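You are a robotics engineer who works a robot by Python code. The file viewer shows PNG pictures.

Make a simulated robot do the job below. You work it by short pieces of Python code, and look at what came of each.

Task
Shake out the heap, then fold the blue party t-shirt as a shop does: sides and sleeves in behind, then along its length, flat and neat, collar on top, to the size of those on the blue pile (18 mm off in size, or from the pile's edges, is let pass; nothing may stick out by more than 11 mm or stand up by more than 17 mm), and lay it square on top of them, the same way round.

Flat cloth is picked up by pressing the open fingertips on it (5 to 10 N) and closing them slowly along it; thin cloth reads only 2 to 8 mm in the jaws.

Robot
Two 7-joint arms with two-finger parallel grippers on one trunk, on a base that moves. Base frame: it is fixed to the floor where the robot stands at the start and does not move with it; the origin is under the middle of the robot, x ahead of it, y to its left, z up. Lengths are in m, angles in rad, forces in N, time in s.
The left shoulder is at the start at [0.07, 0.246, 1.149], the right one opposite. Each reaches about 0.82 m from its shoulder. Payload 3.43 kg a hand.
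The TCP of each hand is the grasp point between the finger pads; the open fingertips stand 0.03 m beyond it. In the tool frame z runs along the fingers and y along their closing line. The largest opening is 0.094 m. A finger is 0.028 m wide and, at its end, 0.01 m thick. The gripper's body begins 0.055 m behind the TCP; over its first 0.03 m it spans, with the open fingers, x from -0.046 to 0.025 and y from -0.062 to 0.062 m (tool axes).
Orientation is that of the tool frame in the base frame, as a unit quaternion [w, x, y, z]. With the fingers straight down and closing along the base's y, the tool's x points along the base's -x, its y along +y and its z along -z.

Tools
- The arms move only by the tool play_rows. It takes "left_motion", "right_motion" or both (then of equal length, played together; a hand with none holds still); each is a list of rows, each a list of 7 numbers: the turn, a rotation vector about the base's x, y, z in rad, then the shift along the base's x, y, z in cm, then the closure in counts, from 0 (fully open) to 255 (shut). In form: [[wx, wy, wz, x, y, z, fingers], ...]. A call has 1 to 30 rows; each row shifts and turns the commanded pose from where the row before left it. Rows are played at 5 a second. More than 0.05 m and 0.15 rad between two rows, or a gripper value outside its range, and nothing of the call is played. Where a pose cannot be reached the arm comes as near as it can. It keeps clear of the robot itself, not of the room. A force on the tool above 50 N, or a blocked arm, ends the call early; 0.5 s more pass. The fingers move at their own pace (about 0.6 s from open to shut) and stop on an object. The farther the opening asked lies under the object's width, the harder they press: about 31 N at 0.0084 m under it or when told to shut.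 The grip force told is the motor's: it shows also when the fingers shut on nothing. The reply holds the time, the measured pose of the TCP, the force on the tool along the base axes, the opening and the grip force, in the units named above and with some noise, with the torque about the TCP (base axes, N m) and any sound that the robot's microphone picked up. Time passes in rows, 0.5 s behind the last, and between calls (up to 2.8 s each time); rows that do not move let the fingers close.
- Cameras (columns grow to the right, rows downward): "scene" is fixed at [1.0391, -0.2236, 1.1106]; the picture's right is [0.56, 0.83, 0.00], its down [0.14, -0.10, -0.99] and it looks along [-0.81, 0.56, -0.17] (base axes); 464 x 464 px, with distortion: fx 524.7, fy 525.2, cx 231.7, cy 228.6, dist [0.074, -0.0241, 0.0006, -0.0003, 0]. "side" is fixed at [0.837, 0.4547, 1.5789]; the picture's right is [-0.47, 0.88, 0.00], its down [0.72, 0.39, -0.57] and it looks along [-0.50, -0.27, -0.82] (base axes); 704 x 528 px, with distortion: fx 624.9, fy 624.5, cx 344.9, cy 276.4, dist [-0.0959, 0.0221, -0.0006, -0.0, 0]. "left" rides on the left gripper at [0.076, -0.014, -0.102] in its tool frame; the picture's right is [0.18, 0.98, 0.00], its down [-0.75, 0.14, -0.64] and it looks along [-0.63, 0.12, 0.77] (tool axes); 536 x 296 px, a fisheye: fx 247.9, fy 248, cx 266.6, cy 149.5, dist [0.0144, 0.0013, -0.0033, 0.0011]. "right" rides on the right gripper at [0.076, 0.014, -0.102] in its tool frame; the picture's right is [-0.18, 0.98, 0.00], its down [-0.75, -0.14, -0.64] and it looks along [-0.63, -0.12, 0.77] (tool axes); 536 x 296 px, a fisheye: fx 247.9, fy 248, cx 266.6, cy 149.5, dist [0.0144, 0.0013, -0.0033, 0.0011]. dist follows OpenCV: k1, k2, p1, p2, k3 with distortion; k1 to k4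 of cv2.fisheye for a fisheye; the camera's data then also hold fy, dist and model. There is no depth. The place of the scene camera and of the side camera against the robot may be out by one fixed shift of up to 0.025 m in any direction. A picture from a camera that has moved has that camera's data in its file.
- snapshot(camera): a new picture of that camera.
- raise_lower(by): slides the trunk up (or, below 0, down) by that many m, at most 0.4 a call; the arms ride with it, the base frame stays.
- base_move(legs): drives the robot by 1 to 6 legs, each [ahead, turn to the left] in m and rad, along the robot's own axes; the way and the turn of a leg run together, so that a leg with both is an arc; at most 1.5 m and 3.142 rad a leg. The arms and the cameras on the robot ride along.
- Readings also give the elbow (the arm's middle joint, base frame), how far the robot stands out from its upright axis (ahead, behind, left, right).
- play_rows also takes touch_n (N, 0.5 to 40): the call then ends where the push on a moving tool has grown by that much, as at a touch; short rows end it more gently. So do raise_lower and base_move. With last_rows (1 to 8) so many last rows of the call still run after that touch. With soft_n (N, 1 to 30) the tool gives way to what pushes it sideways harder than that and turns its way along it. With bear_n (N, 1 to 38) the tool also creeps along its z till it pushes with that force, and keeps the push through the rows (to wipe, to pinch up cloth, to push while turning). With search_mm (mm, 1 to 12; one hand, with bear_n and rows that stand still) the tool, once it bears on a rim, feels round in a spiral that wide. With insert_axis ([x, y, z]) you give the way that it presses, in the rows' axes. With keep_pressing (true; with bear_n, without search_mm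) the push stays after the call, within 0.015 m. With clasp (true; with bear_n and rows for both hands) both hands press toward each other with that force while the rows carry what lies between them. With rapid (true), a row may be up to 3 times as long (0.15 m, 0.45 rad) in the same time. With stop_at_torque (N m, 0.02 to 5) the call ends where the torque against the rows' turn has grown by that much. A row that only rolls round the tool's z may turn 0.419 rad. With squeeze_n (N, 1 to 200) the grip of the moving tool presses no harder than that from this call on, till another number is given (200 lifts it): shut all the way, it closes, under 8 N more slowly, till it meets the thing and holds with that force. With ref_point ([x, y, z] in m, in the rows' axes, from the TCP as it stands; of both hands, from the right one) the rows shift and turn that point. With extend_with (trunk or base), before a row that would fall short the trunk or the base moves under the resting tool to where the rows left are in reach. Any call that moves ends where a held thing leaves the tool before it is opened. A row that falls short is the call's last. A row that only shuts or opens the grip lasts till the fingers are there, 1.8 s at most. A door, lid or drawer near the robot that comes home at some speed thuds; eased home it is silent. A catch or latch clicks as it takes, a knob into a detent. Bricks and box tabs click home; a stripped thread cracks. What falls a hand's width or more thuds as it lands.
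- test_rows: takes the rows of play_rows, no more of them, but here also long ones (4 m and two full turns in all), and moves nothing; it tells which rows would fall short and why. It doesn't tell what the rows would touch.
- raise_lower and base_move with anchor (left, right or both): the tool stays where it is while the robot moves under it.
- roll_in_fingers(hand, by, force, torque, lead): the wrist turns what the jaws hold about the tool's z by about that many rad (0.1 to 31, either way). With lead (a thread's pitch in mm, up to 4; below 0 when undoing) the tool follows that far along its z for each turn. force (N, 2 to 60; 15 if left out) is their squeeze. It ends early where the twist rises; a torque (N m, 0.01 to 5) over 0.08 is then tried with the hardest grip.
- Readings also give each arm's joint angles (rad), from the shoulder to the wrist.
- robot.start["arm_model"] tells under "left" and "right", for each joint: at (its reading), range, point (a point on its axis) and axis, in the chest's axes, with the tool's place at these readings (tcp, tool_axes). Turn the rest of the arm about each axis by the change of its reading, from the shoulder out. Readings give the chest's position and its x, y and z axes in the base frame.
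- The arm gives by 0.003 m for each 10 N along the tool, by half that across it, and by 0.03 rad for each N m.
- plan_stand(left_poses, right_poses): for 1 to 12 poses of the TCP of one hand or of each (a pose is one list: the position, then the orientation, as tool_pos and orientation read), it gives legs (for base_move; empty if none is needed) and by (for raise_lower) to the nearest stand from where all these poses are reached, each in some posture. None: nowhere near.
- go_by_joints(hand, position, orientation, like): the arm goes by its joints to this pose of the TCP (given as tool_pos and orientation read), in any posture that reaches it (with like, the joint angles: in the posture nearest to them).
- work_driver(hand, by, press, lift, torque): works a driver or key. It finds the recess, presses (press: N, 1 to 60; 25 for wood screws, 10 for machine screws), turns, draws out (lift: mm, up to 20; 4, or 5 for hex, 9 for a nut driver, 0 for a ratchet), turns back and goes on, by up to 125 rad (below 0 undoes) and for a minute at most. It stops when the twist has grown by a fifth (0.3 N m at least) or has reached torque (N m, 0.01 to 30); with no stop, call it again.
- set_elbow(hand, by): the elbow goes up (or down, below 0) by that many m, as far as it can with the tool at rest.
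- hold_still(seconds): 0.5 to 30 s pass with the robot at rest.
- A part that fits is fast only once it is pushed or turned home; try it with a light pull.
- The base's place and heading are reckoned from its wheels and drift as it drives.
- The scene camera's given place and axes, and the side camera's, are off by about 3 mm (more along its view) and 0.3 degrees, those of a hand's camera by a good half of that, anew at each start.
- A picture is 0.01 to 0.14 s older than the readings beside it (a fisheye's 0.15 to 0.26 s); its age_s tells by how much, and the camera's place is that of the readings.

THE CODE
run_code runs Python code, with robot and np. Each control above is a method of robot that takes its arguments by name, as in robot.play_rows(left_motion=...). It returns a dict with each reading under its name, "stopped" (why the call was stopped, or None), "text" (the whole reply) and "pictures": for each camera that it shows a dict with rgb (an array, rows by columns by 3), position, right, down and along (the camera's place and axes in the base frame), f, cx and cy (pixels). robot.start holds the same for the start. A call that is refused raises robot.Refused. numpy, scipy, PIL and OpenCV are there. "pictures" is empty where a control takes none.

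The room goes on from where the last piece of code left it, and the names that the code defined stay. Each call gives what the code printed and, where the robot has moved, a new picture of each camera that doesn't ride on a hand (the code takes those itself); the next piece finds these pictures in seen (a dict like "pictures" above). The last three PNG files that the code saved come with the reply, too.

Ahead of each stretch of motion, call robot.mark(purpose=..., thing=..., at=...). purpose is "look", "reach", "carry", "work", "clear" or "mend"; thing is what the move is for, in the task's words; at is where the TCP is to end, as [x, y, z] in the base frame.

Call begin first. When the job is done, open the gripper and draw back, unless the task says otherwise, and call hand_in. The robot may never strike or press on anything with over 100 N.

Request:
begin()

```text
The code runs in /workdir/runs/start0.
clock: 0.0
left_tool_pos: [0.3931, 0.3947, 1.0912]
left_orientation: [0.0, 0.001, 1.0, 0.001]
left_force: [0.0, 0.0, 0.0]
left_torque: [0.0, 0.0, 0.0]
left_finger_gap: 0.094
left_gripper_force: 0.0
left_joint angles: [2.22, 1.52, 1.306, 2.04, -0.428, -2.436, 1.484]
left_elbow: [0.109, 0.534, 1.169]
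right_tool_pos: [0.2923, -0.0244, 1.0405]
right_orientation: [-0.001, 0.0, 1.0, 0.0]
right_force: [0.0, 0.0, 0.0]
right_torque: [0.0, 0.0, 0.0]
right_finger_gap: 0.094
right_gripper_force: 0.1
right_joint angles: [2.272, 0.457, 1.306, 2.253, 1.686, 1.494, -1.957]
right_elbow: [0.283, -0.349, 1.318]
trunk travel left (down, up): [-0.729, 0.111]
robot x, y, heading: [-0.0022, -0.0028, -0.001]
stands out: [0.44, 0.27, 0.6, 0.41]
chest position: [0.0001, 0.0002, 1.1486]
chest axes: [[1.0, 0.0, -0.0001], [0.0, 1.0, -0.0002], [0.0001, 0.0002, 1.0]]
at 0 s; pictures: scene, side
```

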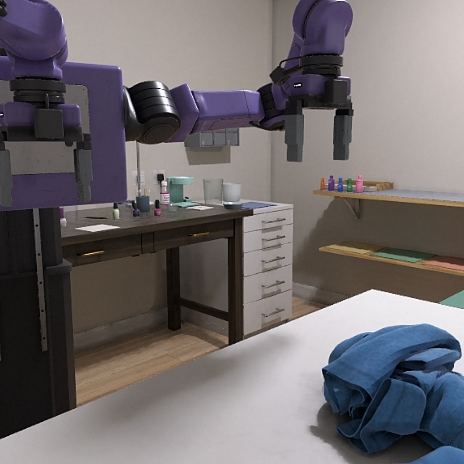

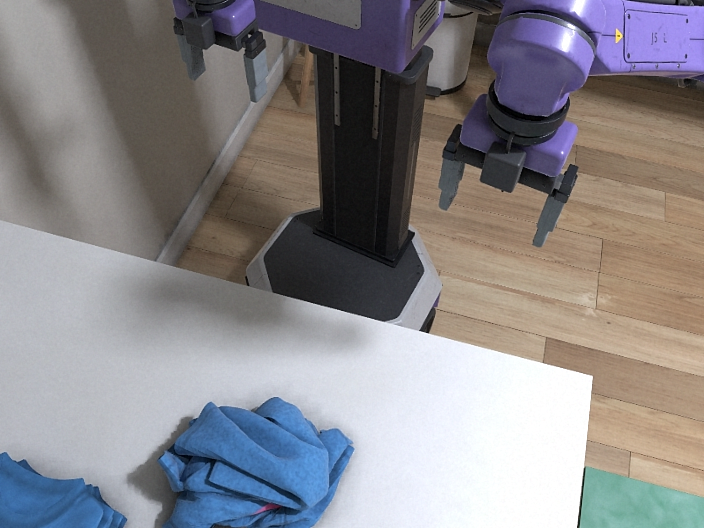

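```python
from PIL import Image
import cv2, json
print({k:(v if k not in('pictures',) else None) for k,v in robot.start.items()})
for c in ['left','right','side','scene']:
    r=robot.snapshot(camera=c)
    p=r['pictures'][c] if 'pictures' in r else r
    print(c,{k:v for k,v in p.items() if k!='rgb'})
    Image.fromarray(p['rgb']).resize((p['rgb'].shape[1]*2,p['rgb'].shape[0]*2),Image.LANCZOS).save(c+'.png')
Image.open('left.png').save('l.png');Image.open('right.png').save('r.png')
```

```text
{'stopped': None, 'text': 'clock: 0.0\nleft_tool_pos: [0.3931, 0.3947, 1.0912]\nleft_orientation: [0.0, 0.001, 1.0, 0.001]\nleft_force: [0.0, 0.0, 0.0]\nleft_torque: [0.0, 0.0, 0.0]\nleft_finger_gap: 0.094\nleft_gripper_force: 0.0\nleft_joint angles: [2.22, 1.52, 1.306, 2.04, -0.428, -2.436, 1.484]\nleft_elbow: [0.109, 0.534, 1.169]\nright_tool_pos: [0.2923, -0.0244, 1.0405]\nright_orientation: [-0.001, 0.0, 1.0, 0.0]\nright_force: [0.0, 0.0, 0.0]\nright_torque: [0.0, 0.0, 0.0]\nright_finger_gap: 0.094\nright_gripper_force: 0.1\nright_joint angles: [2.272, 0.457, 1.306, 2.253, 1.686, 1.494, -1.957]\nright_elbow: [0.283, -0.349, 1.318]\ntrunk travel left (down, up): [-0.729, 0.111]\nrobot x, y, heading: [-0.0022, -0.0028, -0.001]\nstands out: [0.44, 0.27, 0.6, 0.41]\nchest position: [0.0001, 0.0002, 1.1486]\nchest axes: [[1.0, 0.0, -0.0001], [0.0, 1.0, -0.0002], [0.0001, 0.0002, 1.0]]', 'clock': 0.0, 'left_tool_pos': [0.3931, 0.3947, 1.0912], 'left_orientation': [0.0, 0.001, 1.0, 0.001], 'left_force': [0.0, 0.0, 0.0], 'left_torque': [0.0, 0.0, 0.0], 'left_finger_gap': 0.094, 'left_gripper_force': 0.0, 'left_joint angles': [2.22, 1.52, 1.306, 2.04, -0.428, -2.436, 1.484], 'left_elbow': [0.109, 0.534, 1.169], 'right_tool_pos': [0.2923, -0.0244, 1.0405], 'right_orientation': [-0.001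, 0.0, 1.0, 0.0], 'right_force': [0.0, 0.0, 0.0], 'right_torque': [0.0, 0.0, 0.0], 'right_finger_gap': 0.094, 'right_gripper_force': 0.1, 'right_joint angles': [2.272, 0.457, 1.306, 2.253, 1.686, 1.494, -1.957], 'right_elbow': [0.283, -0.349, 1.318], 'trunk travel left (down, up)': [-0.729, 0.111], 'robot x, y, heading': [-0.0022, -0.0028, -0.001], 'stands out': [0.44, 0.27, 0.6, 0.41], 'chest position': [0.0001, 0.0002, 1.1486], 'chest axes': [[1.0, 0.0, -0.0001], [0.0, 1.0, -0.0002], [0.0001, 0.0002, 1.0]], 'pictures': None, 'arm_model': {'left': {'at': [2.21988, 1.51948, 1.30533, 2.03942, -0.42795, -2.43596, 1.48318], 'range': [[-1.15192, 2.96706], [-0.40143, 2.56563], [-2.56563, 2.56563], [0.03491, 2.51327], [-2.86234, 2.86234], [-2.86234, 2.86234], [-3.00197, 3.00197]], 'point': [[0.0699, 0.1769, 0.0001], [0.0699, 0.2461, 0.0001], [0.0734, 0.3328, 0.0028], [0.1092, 0.5338, 0.0202], [0.2091, 0.5065, 0.0602], [0.3929, 0.3939, 0.1329], [0.3929, 0.394, 0.0779]], 'axis': [[0.0, -1.0, -0.0002], [-0.6046, -0.0001, 0.7965], [-0.0408, -0.9987, -0.0312], [0.3748, 0.0136, -0.927], [-0.8079, 0.4953, -0.3193], [-0.8628, -0.0751, 0.5], [0.0, -0.0025, 1.0]], 'slides': [False, False, False, False, False, False, False], 'tcp': [0.3929, 0.3944, -0.0571], 'tool_axes': [[-1.0, 0.0022, 0.0], [0.0022, 1.0, 0.0025], [0.0, 0.0025, -1.0]]}, 'right': {'at': [2.27242, 0.4578, 1.30498, 2.25235, 1.68651, 1.4947, -1.95599], 'range': [[-1.15192, 2.96706], [-0.40143, 2.56563], [-2.56563, 2.56563], [0.03491, 2.51327], [-2.86234, 2.86234], [-2.86234, 2.86234], [-3.00197, 3.00197]], 'point': [[0.0699, -0.1772, 0.0], [0.0699, -0.2465, 0.0], [0.1294, -0.2849, 0.0503], [0.2829, -0.3488, 0.1699], [0.3029, -0.241, 0.1518], [0.2922, -0.0248, 0.082], [0.2922, -0.0248, 0.027]], 'axis': [[0.0, -1.0, -0.0002],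 [0.6455, 0.0001, -0.7637], [0.6851, -0.4421, 0.579], [-0.5342, 0.2355, 0.8119], [-0.047, 0.9506, -0.3067], [-0.8029, 0.3253, -0.4995], [-0.0007, 0.0004, -1.0]], 'slides': [False, False, False, False, False, False, False], 'tcp': [0.2921, -0.0248, -0.108], 'tool_axes': [[-1.0, -0.0003, 0.0007], [-0.0003, 1.0, 0.0004], [-0.0007, 0.0004, -1.0]]}}}
left {'position': array([0.3169, 0.3802, 1.1932]), 'right': array([-0.1826,  0.9832,  0.0032]), 'down': array([0.754 , 0.138 , 0.6423]), 'along': array([ 0.631 ,  0.1197, -0.7665]), 'f': 247.9, 'cx': 266.6, 'cy': 149.5, 'fy': 248.0, 'dist': array([ 0.0144,  0.0013, -0.0033,  0.0011]), 'model': 'fisheye', 'age_s': 0.213}
right {'position': array([ 0.2156, -0.0094,  1.1431]), 'right': array([1.829e-01, 9.832e-01, 7.000e-04]), 'down': array([ 0.7543, -0.1408,  0.6412]), 'along': array([ 0.6305, -0.1167, -0.7674]), 'f': 247.9, 'cx': 266.6, 'cy': 149.5, 'fy': 248.0, 'dist': array([ 0.0144,  0.0013, -0.0033,  0.0011]), 'model': 'fisheye', 'age_s': 0.167}
side {'position': array([0.837 , 0.4547, 1.5789]), 'right': array([-0.4744,  0.8803,  0.    ]), 'down': array([ 0.7219,  0.3891, -0.5722]), 'along': array([-0.5037, -0.2715, -0.8201]), 'f': 624.9, 'cx': 344.9, 'cy': 276.4, 'fy': 624.5, 'dist': array([-0.0959,  0.0221, -0.0006, -0.    ,  0.    ]), 'model': 'radial', 'age_s': 0.082}
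scene {'position': array([ 1.0391, -0.2236,  1.1106]), 'right': array([0.5643, 0.8256, 0.    ]), 'down': array([ 0.1411, -0.0964, -0.9853]), 'along': array([-0.8134,  0.556 , -0.1709]), 'f': 524.7, 'cx': 231.7, 'cy': 228.6, 'fy': 525.2, 'dist': array([ 0.074 , -0.0241,  0.0006, -0.0003,  0.    ]), 'model': 'radial', 'age_s': 0.072}
at 0 s; pictures: scene.png, l.png, r.png
```

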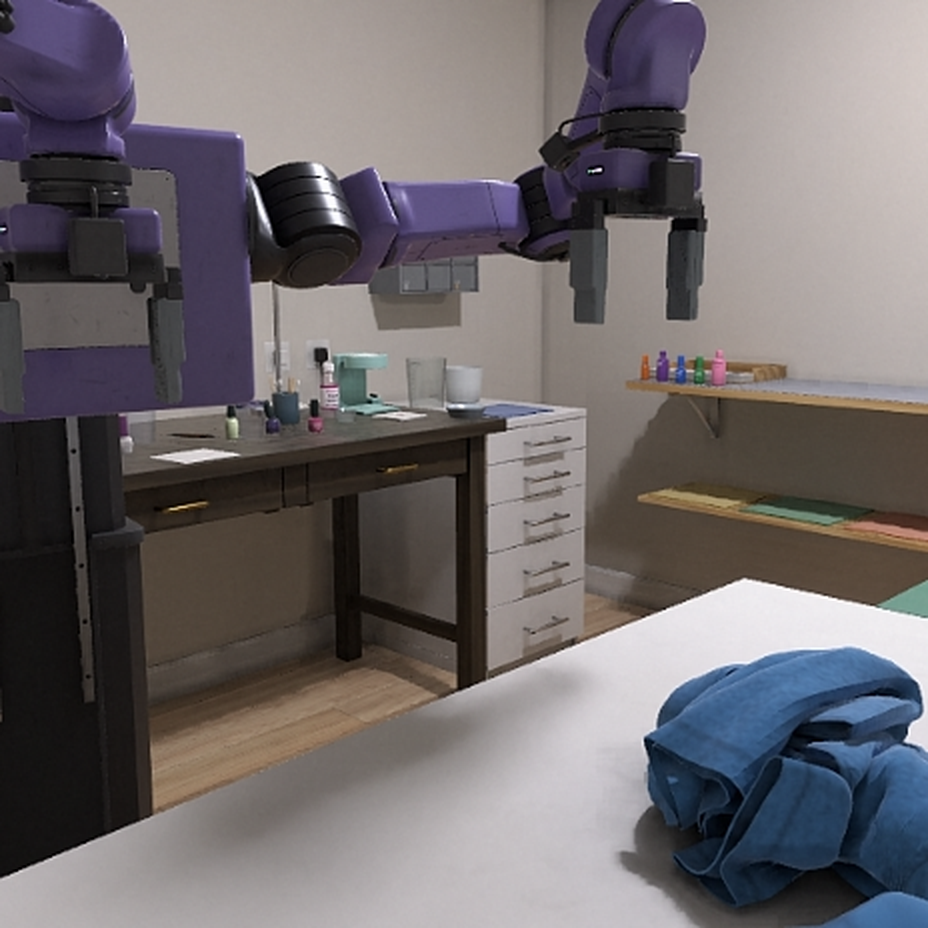

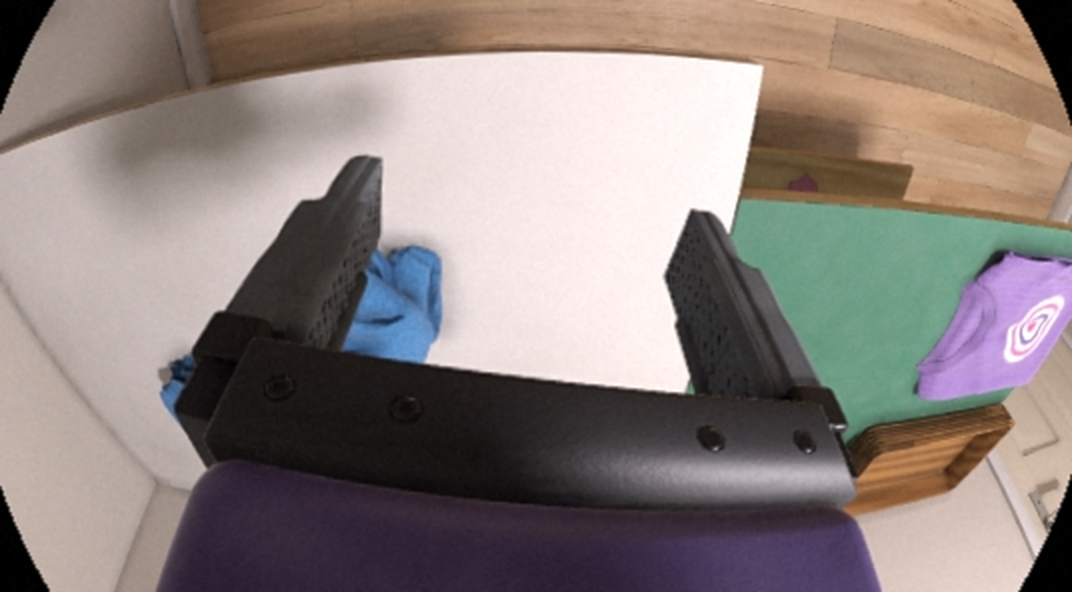

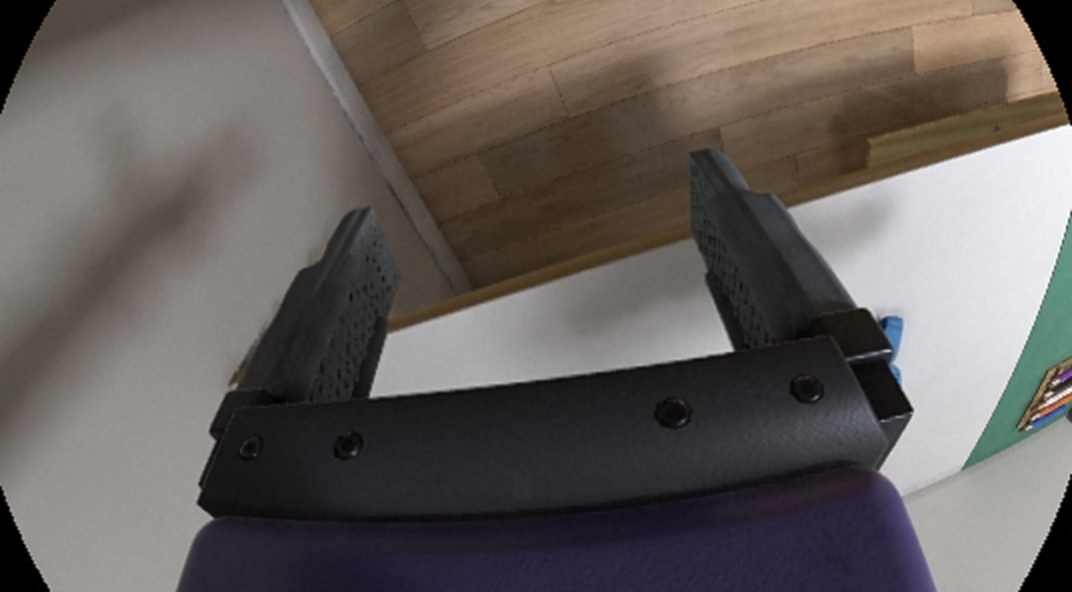

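```python
from scipy.spatial.transform import Rotation as Rot
def snap(c):
    r=robot.snapshot(camera=c); return r['pictures'][c]
def Kof(p): return np.array([[p['f'],0,p['cx']],[0,p.get('fy',p['f']),p['cy']],[0,0,1.]])
def Rof(p): return np.array([p['right'],p['down'],p['along']],float)
def ray(p,u,v):
    pt=np.array([[[u,v]]],float)
    if p['model']=='fisheye':
        d=np.array(p['dist'],float); x=(u-p['cx'])/p['f']; y=(v-p['cy'])/p['fy']; td=np.hypot(x,y); t=td
        for i in range(20): t=td/(1+d[0]*t**2+d[1]*t**4+d[2]*t**6+d[3]*t**8)
        s=np.sin(t)/max(td,1e-9); c=np.array([x*s,y*s,np.cos(t)])
    else:
        x,y=cv2.undistortPoints(pt,Kof(p),np.array(p['dist'],float))[0,0]; c=np.array([x,y,1.])
    w=Rof(p).T@c; return np.array(p['position'],float), w/np.linalg.norm(w)
def proj(p,P):
    P=np.asarray(P,float); c=(P-np.array(p['position']))@Rof(p).T
    d=np.array(p['dist'],float)
    if p['model']=='fisheye':
        r=np.hypot(c[...,0],c[...,1]); t=np.arctan2(r,c[...,2]); td=t*(1+d[0]*t**2+d[1]*t**4+d[2]*t**6+d[3]*t**8)
        s=td/np.maximum(r,1e-9); u=c[...,0]*s*p['f']+p['cx']; v=c[...,1]*s*p['fy']+p['cy']; bad=t>1.4
    else:
        z=np.maximum(c[...,2],1e-6); x=c[...,0]/z; y=c[...,1]/z; r2=x*x+y*y; k=1+d[0]*r2+d[1]*r2**2+d[4]*r2**3
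        u=(x*k+2*d[2]*x*y+d[3]*(r2+2*x*x))*p['f']+p['cx']; v=(y*k+d[2]*(r2+2*y*y)+2*d[3]*x*y)*p['fy']+p['cy']; bad=(c[...,2]<=0)|(r2>1.2)
    u=np.where(bad,-1e4,u); v=np.where(bad,-1e4,v)
    return np.stack([u,v],-1)
def onz(p,u,v,z):
    o,d=ray(p,u,v); return o+d*(z-o[2])/d[2]
def tri(obs):
    A=np.zeros((3,3));b=np.zeros(3);rs=[]
    for p,u,v in obs:
        o,d=ray(p,u,v);M=np.eye(3)-np.outer(d,d);A+=M;b+=M@o;rs.append((o,M))
    X=np.linalg.solve(A,b); return X,[round(float(np.linalg.norm(M@(X-o))),4) for o,M in rs]
def top(p,z,xr=(0.2,1.3),yr=(-0.8,0.9),res=0.002,grid=0.1,draw=True):
    xs=np.arange(xr[1],xr[0],-res); ys=np.arange(yr[1],yr[0],-res)
    X,Y=np.meshgrid(xs,ys,indexing='ij'); uv=proj(p,np.stack([X,Y,np.full_like(X,z)],-1)).astype(np.float32)
    im=cv2.remap(np.ascontiguousarray(p['rgb']),uv[...,0],uv[...,1],cv2.INTER_CUBIC)
    if draw: im=gridit(im,xr,yr,res,grid)
    return im
def gridit(im,xr,yr,res,grid):
    im=im.copy(); ov=im.copy()
    for x in np.arange(np.ceil(xr[0]/grid)*grid,xr[1],grid):
        r=int(round((xr[1]-x)/res)); cv2.line(ov,(0,r),(im.shape[1],r),(255,255,0),1)
    for y in np.arange(np.ceil(yr[0]/grid)*grid,yr[1],grid):
        c=int(round((yr[1]-y)/res)); cv2.line(ov,(c,0),(c,im.shape[0]),(255,255,0),1)
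    im=cv2.addWeighted(im,0.7,ov,0.3,0)
    for x in np.arange(np.ceil(xr[0]/grid)*grid,xr[1],grid):
        r=int(round((xr[1]-x)/res)); cv2.putText(im,'%.2f'%x,(2,r-2),0,0.38,(255,0,0),1)
    for y in np.arange(np.ceil(yr[0]/grid)*grid,yr[1],grid):
        c=int(round((yr[1]-y)/res)); cv2.putText(im,'%.2f'%y,(c+2,10),0,0.38,(255,0,0),1)
    return im
def save(n,im,s=1):
    I=Image.fromarray(np.ascontiguousarray(im))
    if s!=1: I=I.resize((int(I.width*s),int(I.height*s)),Image.LANCZOS)
    I.save(n+'.png')
P0={c:snap(c) for c in ['left','right','side','scene']}
print(tri([(P0['side'],592,376),(P0['scene'],373.5,289.5),(P0['left'],381,32.5)]))
print(tri([(P0['side'],592,376),(P0['scene'],373.5,289.5)]))
print(tri([(P0['side'],592,376),(P0['left'],381,32.5)]))
zt=tri([(P0['side'],592,376),(P0['scene'],373.5,289.5)])[0][2]
for c in ['side','left','right']: save('t_'+c,top(P0[c],zt,xr=(0.1,1.4),yr=(-0.9,1.5),res=0.0025))
```

```text
(array([0.35765938, 0.57771963, 0.81311962]), [0.0042, 0.0052, 0.0025])
(array([0.35791464, 0.57897938, 0.81388782]), [0.0046, 0.0046])
(array([0.35601657, 0.57502534, 0.81647484]), [0.0018, 0.0018])
at 0 s; pictures: t_side.png, t_left.png, t_right.png
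```

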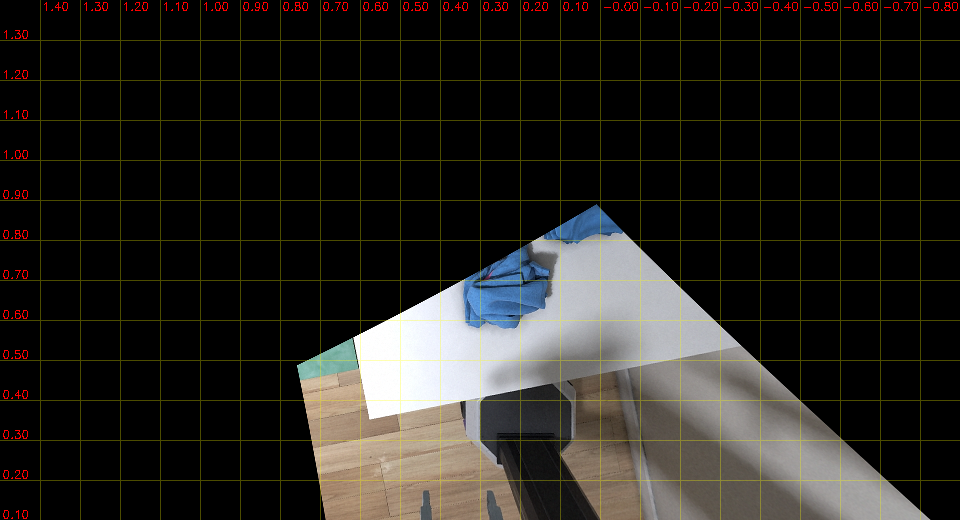

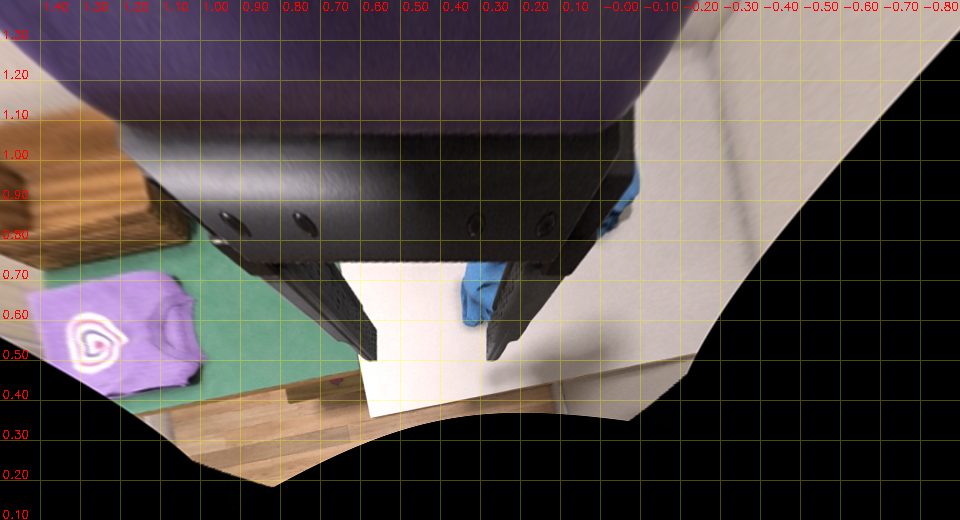

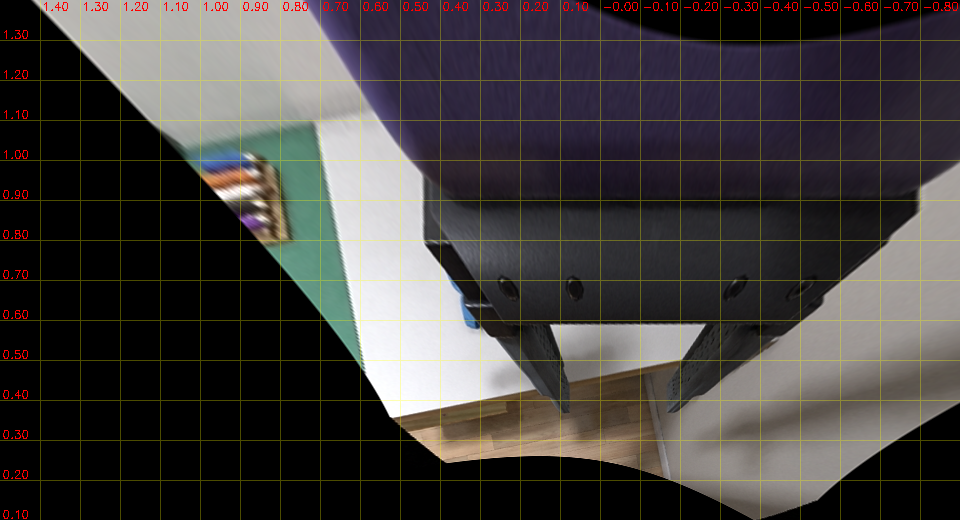

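```python
s=P0['side']
for uv in [(592,376),(300,300),(0,221),(582,520)]: print('table',onz(s,*uv,0.814).round(3))
for uv in [(172,262),(230,170),(290,65)]: print('wall',onz(s,*uv,0.0).round(3))
r=P0['right']
for uv in [(234,143),(190,72),(150,0)]: print('wall r',onz(r,*uv,0.0).round(3))
l=P0['left']
for uv in [(78,241),(40,185),(5,135),(0,76)]: print('table l',onz(l,*uv,0.814).round(3))
print(tri([(s,0,221),(s,1,221)])) if 0 else None
save('a',s['rgb'],2)
save('b',top(s,0.0,xr=(-0.8,0.6),yr=(-1.1,0.6),res=0.002))
save('c',top(s,0.15,xr=(-0.4,0.5),yr=(-0.5,0.5),res=0.0015))
```

```text
table [0.353 0.577 0.814]
table [0.435 0.164 0.814]
table [ 0.538 -0.35   0.814]
table [0.546 0.621 0.814]
wall [ 0.077 -0.574  0.   ]
wall [-0.343 -0.641  0.   ]
wall [-0.955 -0.767  0.   ]
wall r [ 1.07  -0.364  0.   ]
wall r [ 0.587 -0.468  0.   ]
wall r [ 0.179 -0.545  0.   ]
table l [ 1.291 -0.277  0.814]
table l [ 0.918 -0.278  0.814]
table l [ 0.714 -0.336  0.814]
table l [ 0.517 -0.239  0.814]
at 0 s; pictures: a.png, b.png, c.png
```

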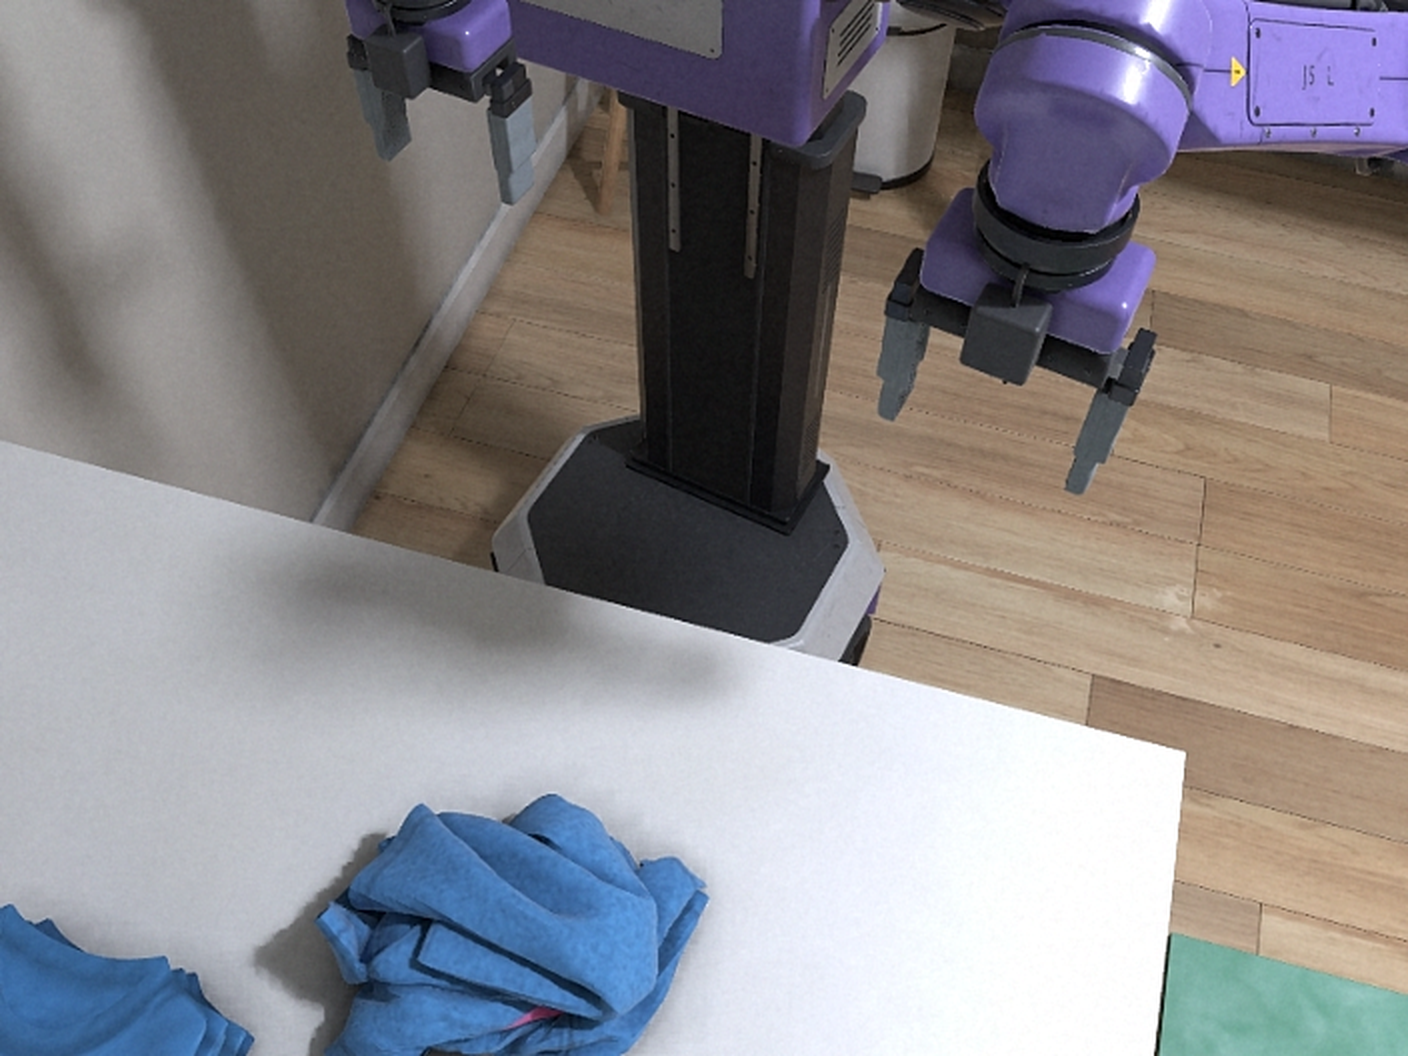

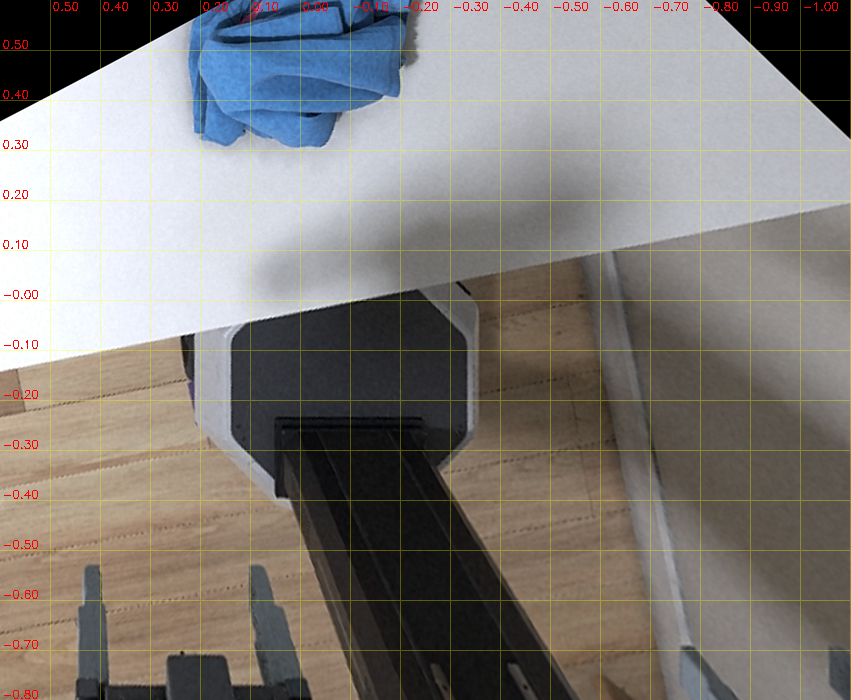

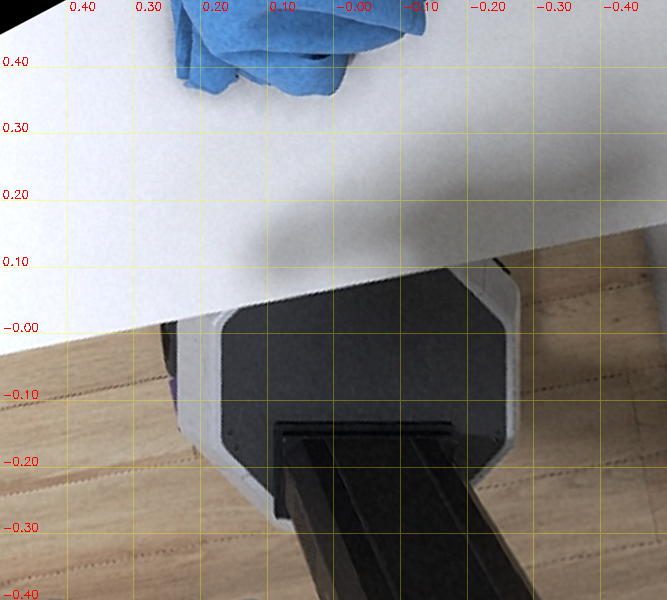

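```python
TH=0.197; ZT=0.814
RT=Rot.from_euler('z',TH)
def B(u,v,z): return RT.apply([u,v,z])
def T(p): return RT.inv().apply(np.asarray(p,float))
RD=Rot.from_quat([0,1,0,0])
def O(yaw=0,tilt=0,side=0,spin=0):
    # degrees; tilt: fingers forward; side: fingers to the left; spin about own axis
    return RT*Rot.from_euler('z',yaw,degrees=True)*Rot.from_euler('y',-tilt,degrees=True)*Rot.from_euler('x',side,degrees=True)*RD*Rot.from_euler('z',spin,degrees=True)
def q2R(q): return Rot.from_quat([q[1],q[2],q[3],q[0]])
def R2q(R): q=R.as_quat(); return [float(q[3]),float(q[0]),float(q[1]),float(q[2])]
S=dict(robot.start); G={'left':0,'right':0}
def upd(r):
    global S
    for k,v in r.items():
        if k not in ('pictures',): S[k]=v
    return r
def pose(h): return np.array(S[h+'_tool_pos'],float), q2R(S[h+'_orientation'])
def rep(r=None):
    if r is not None and r.get('stopped'): print('STOPPED',r['stopped'])
    for h in ['left','right']:
        p,R=pose(h); M=(RT.inv()*R).as_matrix()
        print(h,'T',T(p).round(4),'z',M[:,2].round(2),'y',M[:,1].round(2),'F',RT.inv().apply(S[h+'_force']).round(1),'gap',S[h+'_finger_gap'],'gf',S[h+'_gripper_force'],'elb',T(S[h+'_elbow']).round(2),'q',np.round(S[h+'_joint angles'],2))
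    print('chest',T(S['chest position']).round(3),'base',S['robot x, y, heading'],'t',S['clock'])
    if r is not None:
        keys=('clock','left_','right_','trunk travel','robot x','stands out','chest')
        ex=[l for l in r['text'].split('\n') if not l.startswith(keys)]
        if ex: print('TEXT:',' | '.join(ex))
from scipy.spatial.transform import Slerp
from scipy.interpolate import PchipInterpolator
def rows_from(ps,Rs,gs):
    out=[]
    for i in range(1,len(ps)):
        w=(Rs[i]*Rs[i-1].inv()).as_rotvec(); d=(ps[i]-ps[i-1])*100
        out.append([float(x) for x in w]+[float(x) for x in d]+[int(round(gs[i]))])
    return out
def plan(way,v=0.035,w=0.11,n=None,ease=True,start=None):
    # way: {hand:[(Tpos,R or None,g or None),...]} equal counts; smooth path through them
    hs=list(way); K=len(way[hs[0]]); D={}
    for h in hs:
        p,R=pose(h) if not start or h not in start else start[h]
        ps=[p];Rs=[R];gs=[G[h]]
        for t in way[h]:
            t=list(t)+[None]*(3-len(t))
            ps.append(ps[-1] if t[0] is None else B(*t[0])); Rs.append(Rs[-1] if t[1] is None else t[1]); gs.append(gs[-1] if t[2] is None else t[2])
        D[h]=(np.array(ps),Rs,np.array(gs,float))
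    seg=np.array([max(max(np.linalg.norm(D[h][0][k+1]-D[h][0][k])/v,(D[h][1][k+1]*D[h][1][k].inv()).magnitude()/w,0.3) for h in hs) for k in range(K)])
    tk=np.r_[0,np.cumsum(seg)]
    N=n or max(1,int(np.ceil(tk[-1]+(1.5 if ease else 0))))
    while True:
        if ease and N>2:
            sp=np.minimum(1,np.minimum(np.arange(N)+0.8,N-np.arange(N)-0.2)/2.0)
        else: sp=np.ones(N)
        ts=np.r_[0,np.cumsum(sp)]/sp.sum()*tk[-1]; ts[-1]=tk[-1]
        out={}
        for h in hs:
            ps,Rs,gs=D[h]
            P=PchipInterpolator(tk,ps)(ts) if K>1 else ps[0]+np.outer(ts/tk[-1],ps[1]-ps[0])
            RR=Slerp(tk,Rot.concatenate(Rs))(np.clip(ts,0,tk[-1])); gg=np.interp(ts,tk,gs)
            out[h]=rows_from(P,[RR[i] for i in range(len(ts))],gg)
        A=np.array([r for h in hs for r in out[h]])
        if np.linalg.norm(A[:,:3],axis=1).max()<0.148 and np.linalg.norm(A[:,3:6],axis=1).max()<4.95: return out
        N+=1
def test(rows):
    N=len(next(iter(rows.values())))
    if N>30:
        k=int(np.ceil(N/30)); new={}
        for h,rr in rows.items():
            new[h]=[]
            for i in range(0,N,k):
                R=Rot.identity(); d=np.zeros(3)
                for r in rr[i:i+k]: R=Rot.from_rotvec(r[:3])*R; d+=r[3:6]
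                new[h].append([float(x) for x in R.as_rotvec()]+[float(x) for x in d]+[r[6]])
        rows=new
    r=robot.test_rows(**{h+'_motion':rr for h,rr in rows.items()}); return r['text']
def play(rows,quiet=False,**kw):
    N=len(next(iter(rows.values())))
    for i in range(0,N,30):
        r=upd(robot.play_rows(**{h+'_motion':rr[i:i+30] for h,rr in rows.items()},**kw))
        for h,rr in rows.items(): G[h]=rr[i:i+30][-1][6]
        if r.get('stopped'): break
    if not quiet: rep(r)
    elif r.get('stopped'): print('STOPPED',r['stopped'])
    return r
def mark(purpose,thing,at): robot.mark(purpose=purpose,thing=thing,at=[float(x) for x in B(*at)])
def topT(p,z,ur=(0.4,1.3),vr=(-0.6,0.7),res=0.0015,grid=0.1,draw=True):
    us=ur[1]-res*np.arange(int(round((ur[1]-ur[0])/res))); vs=vr[1]-res*np.arange(int(round((vr[1]-vr[0])/res)))
    U,V=np.meshgrid(us,vs,indexing='ij'); Pw=np.stack([U,V,np.full_like(U,z)],-1)@RT.as_matrix().T
    uv=proj(p,Pw).astype(np.float32)
    im=cv2.remap(np.ascontiguousarray(p['rgb']),uv[...,0],uv[...,1],cv2.INTER_CUBIC)
    return gridit(im,ur,vr,res,grid) if draw else im
rep()
rows=plan({'right':[((0.45,-0.05,1.21),O(yaw=8,tilt=14),0)]})
print(len(rows['right']),test(rows))
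```

```text
left T [0.4628 0.3101 1.0912] z [ 0.  0. -1.] y [0.2  0.98 0.  ] F [0. 0. 0.] gap 0.094 gf 0.0 elb [0.21 0.5  1.17] q [ 2.22  1.52  1.31  2.04 -0.43 -2.44  1.48]
right T [ 0.2819 -0.0811  1.0405] z [-0.  0. -1.] y [ 0.2   0.98 -0.  ] F [0. 0. 0.] gap 0.094 gf 0.1 elb [ 0.21 -0.4   1.32] q [ 2.27  0.46  1.31  2.25  1.69  1.49 -1.96]
chest [0.    0.    1.149] base [-0.0022, -0.0028, -0.001] t 0.0
9 every row is in reach
at 0 s; pictures: scene, side
```

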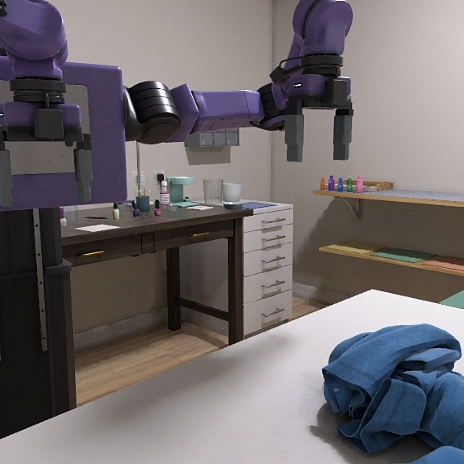

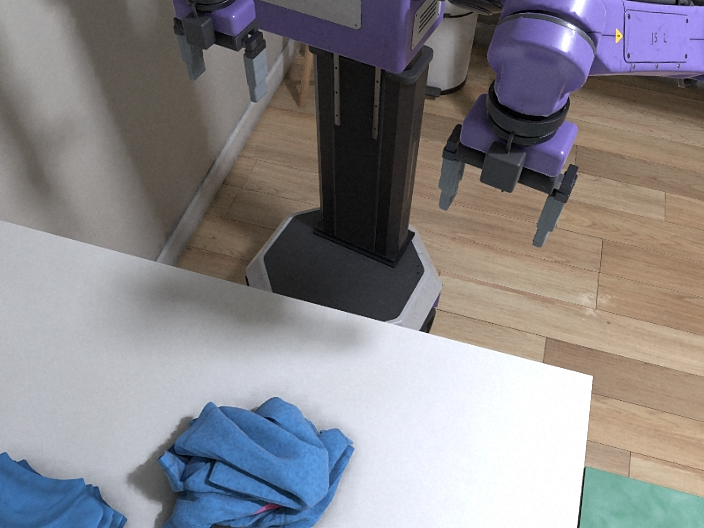

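```python
mark('look','blue pile and heap',(0.45,-0.05,1.21))
play(rows)
P1=snap('right'); save('a',P1['rgb'][::-1,::-1],2.5); save('b',topT(P1,ZT))
```

```text
left T [0.4628 0.3101 1.0911] z [ 0.  0. -1.] y [0.2  0.98 0.  ] F [-0.  -0.1  0.1] gap 0.094 gf 0.2 elb [0.21 0.5  1.17] q [ 2.22  1.52  1.31  2.04 -0.43 -2.44  1.48]
right T [ 0.45   -0.0506  1.2101] z [ 0.24  0.03 -0.97] y [-0.14  0.99 -0.  ] F [-0.1 -0.5  0.4] gap 0.094 gf 0.0 elb [ 0.21 -0.33  1.36] q [ 2.4   0.22  1.34  1.5   1.65  1.76 -2.81]
chest [0.    0.    1.149] base [-0.0022, -0.0028, -0.001] t 2.5
TEXT: right joints allow a turn about the tool's z of: [5.934, -0.175]
at 2 s; pictures: scene, side, a.png, b.png
```

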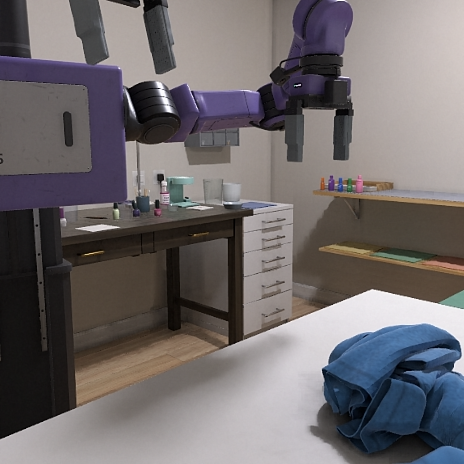

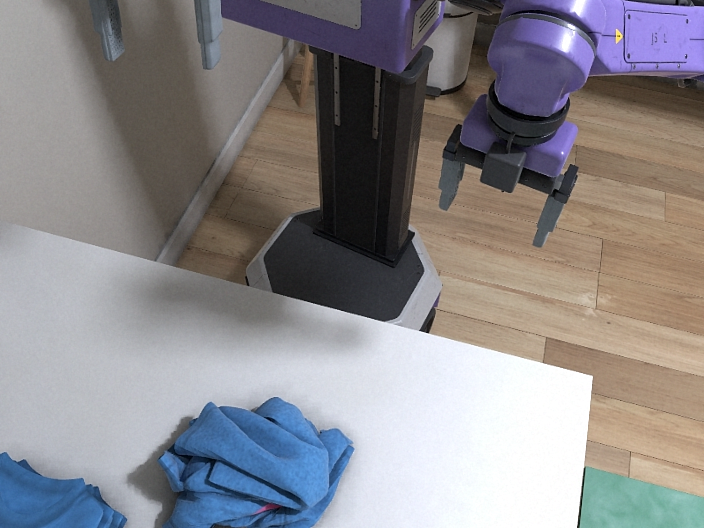

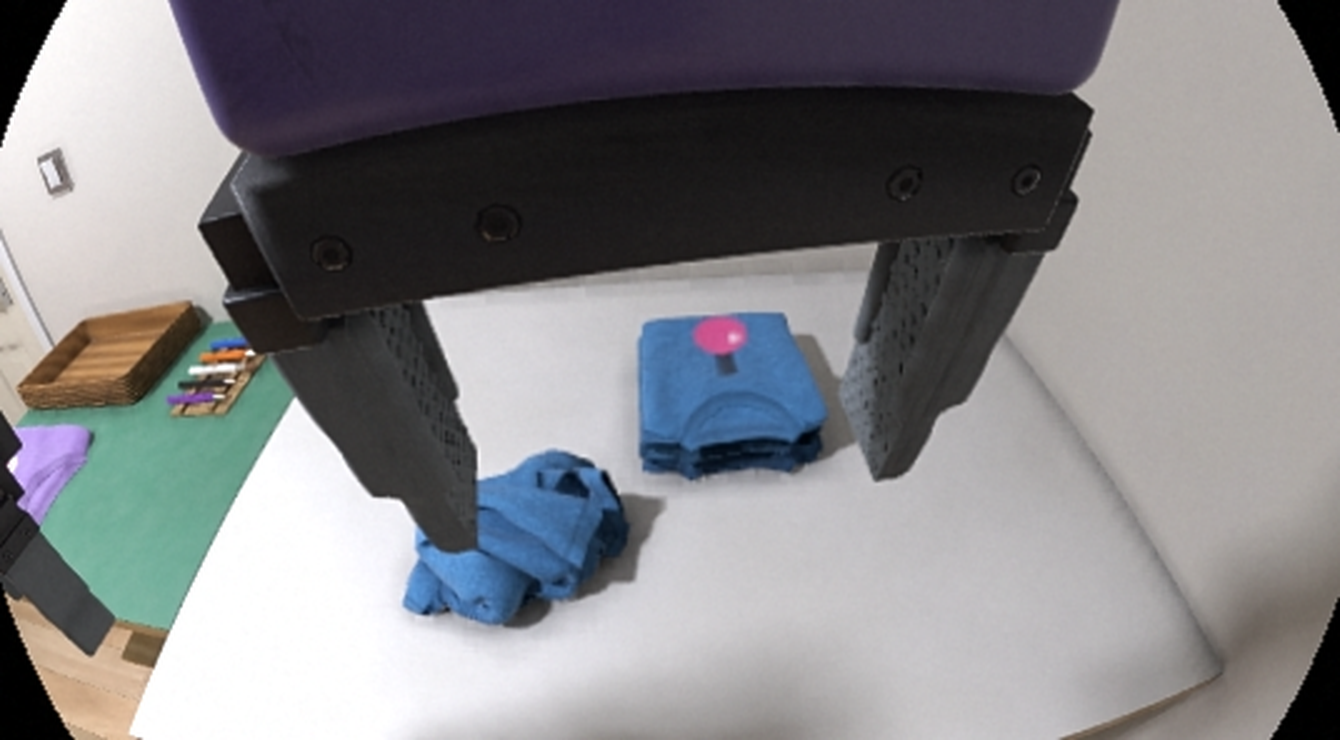

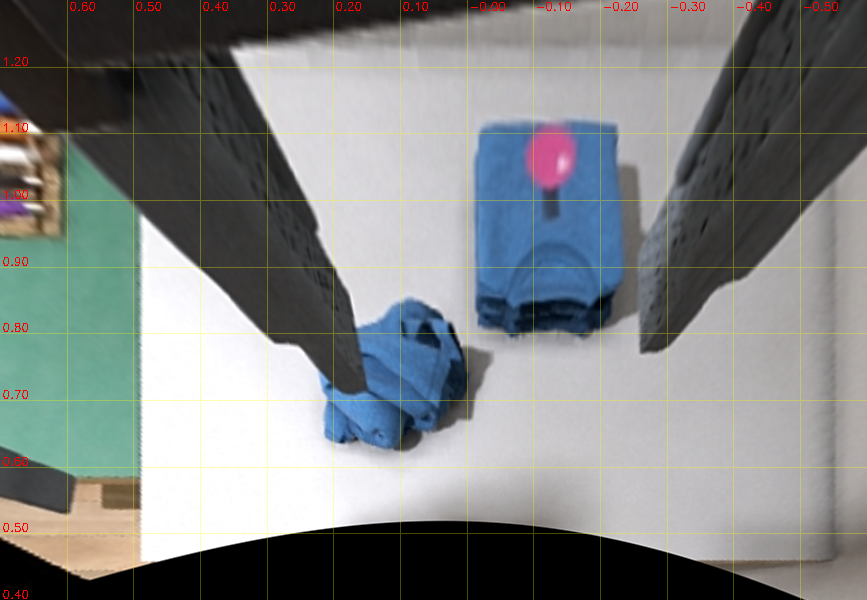

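```python
def avg(c,n=6):
    ps=[snap(c) for i in range(n)]; p=dict(ps[-1]); p['rgb']=np.mean([q['rgb'].astype(np.float32) for q in ps],0).round().astype(np.uint8); return p
def crop(p,x0,y0,x1,y1,s=4,flip=False,gamma=1.0,tick=20):
    im=p['rgb'][y0:y1,x0:x1]
    im=(255*(im/255.)**gamma).astype(np.uint8)
    im=cv2.resize(im,None,fx=s,fy=s,interpolation=cv2.INTER_CUBIC)
    if flip: im=np.ascontiguousarray(im[::-1,::-1])
    H,W=im.shape[:2]
    for x in range(int(np.ceil(x0/tick)*tick),x1,tick):
        c=int((x-x0+0.5)*s); c=W-1-c if flip else c
        cv2.line(im,(c,0),(c,8),(255,0,0),1); cv2.putText(im,str(x),(c-10,20),0,0.4,(255,0,0),1)
    for y in range(int(np.ceil(y0/tick)*tick),y1,tick):
        c=int((y-y0+0.5)*s); c=H-1-c if flip else c
        cv2.line(im,(0,c),(8,c),(255,0,0),1); cv2.putText(im,str(y),(10,c+4),0,0.4,(255,0,0),1)
    return im
P1=avg('right'); Ps=avg('side'); Pc=avg('scene')
save('a',crop(P1,190,35,390,185,6,True,0.8))
save('b',crop(Ps,0,380,380,528,3.5,False,0.8))
save('c',crop(Pc,300,304,464,464,6,False,0.7))
```

```text
at 2 s; pictures: a.png, b.png, c.png
```

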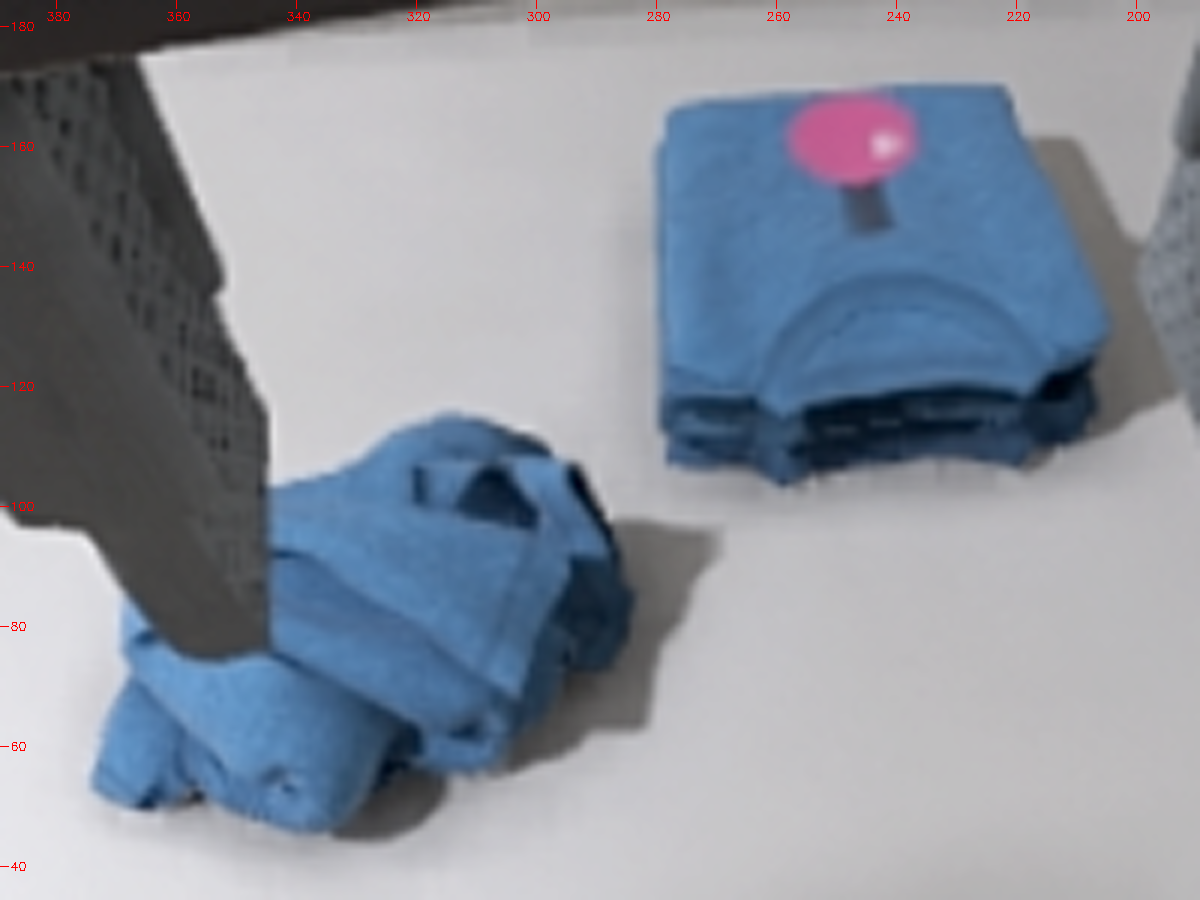

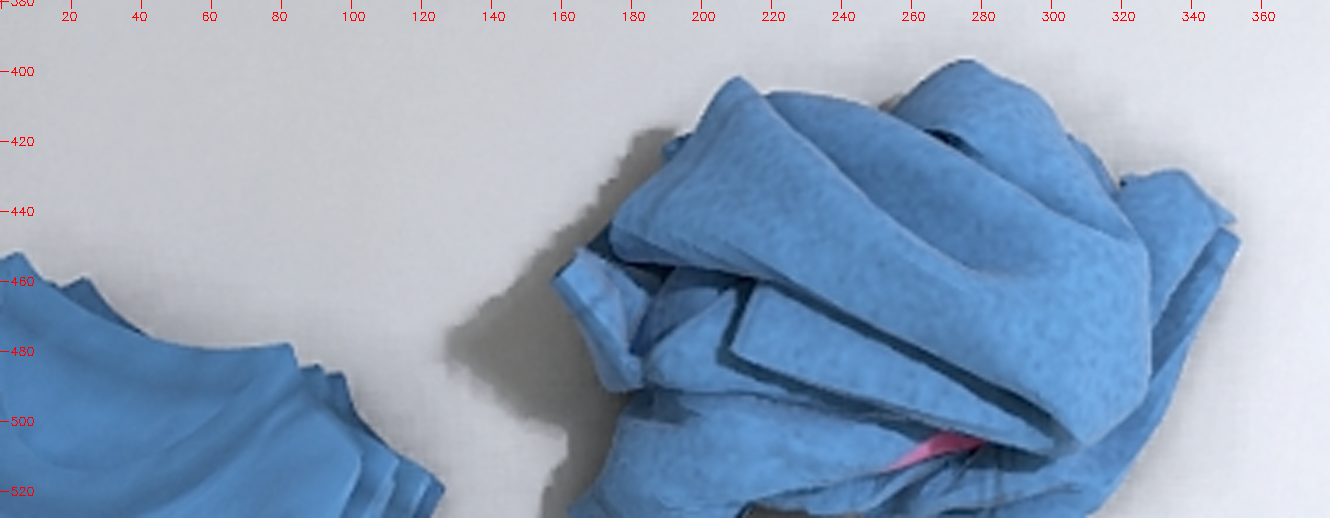

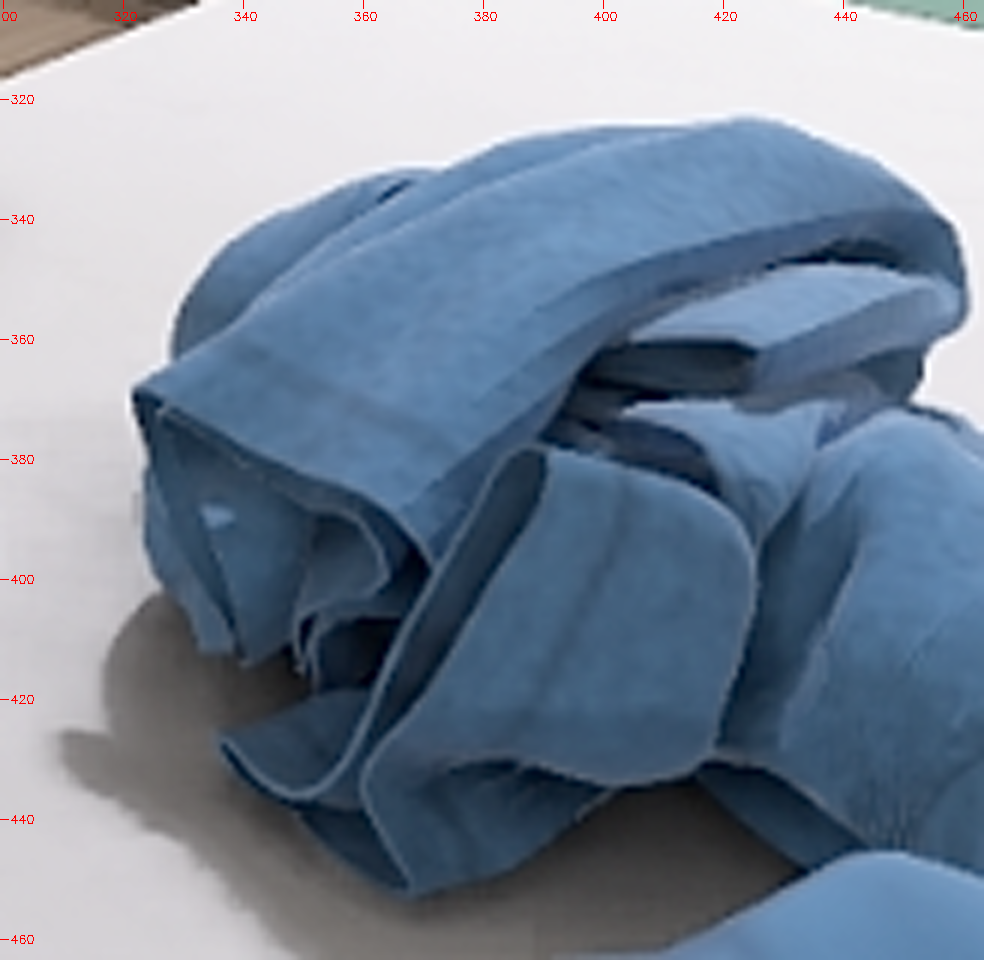

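```python
def triT(obs):
    X,e=tri(obs); return T(X).round(4),e
print('A',triT([(Ps,210,401.5),(Pc,321.5,368.5),(P1,302.5,68.5)]))
print('B',triT([(Ps,174,448),(Pc,371,396),(P1,295,88)]))
print('C',triT([(Ps,158,459),(Pc,387,378),(P1,293,107)]))
print('D',triT([(Ps,208,480),(Pc,425,361.5),(P1,320,106.5)]))
print('collar L',triT([(Ps,82,478),(P1,258,115)]))
print('collar R',triT([(Ps,5,452),(P1,217.5,118.5)]))
print('collar L bottom',triT([(Ps,98,487),(P1,258,103.5)]))
print('corner L bottom',triT([(Ps,126,519),(P1,278,107)]))
print('corner L top',triT([(Ps,103,512),(P1,278,124)]))
save('a',topT(P1,0.865,ur=(0.7,1.15),vr=(-0.3,0.1),res=0.0005,grid=0.05))
```

```text
A (array([0.6612, 0.0335, 0.8597]), [0.0029, 0.0043, 0.0032])
B (array([0.7263, 0.0188, 0.8546]), [0.007, 0.0079, 0.0088])
C (array([0.7512, 0.0127, 0.8848]), [0.0022, 0.0029, 0.0035])
D (array([0.7565, 0.0773, 0.8828]), [0.0025, 0.0043, 0.0042])
collar L (array([ 0.7948, -0.0727,  0.8583]), [0.0027, 0.0027])
collar R (array([ 0.7974, -0.1773,  0.8591]), [0.0043, 0.0043])
collar L bottom (array([ 0.7924, -0.0702,  0.8175]), [0.0009, 0.0009])
corner L bottom (array([ 0.815 , -0.0193,  0.8129]), [0.0024, 0.0024])
corner L top (array([ 0.8228, -0.0245,  0.8681]), [0.0037, 0.0037])
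at 2 s; pictures: a.png
```

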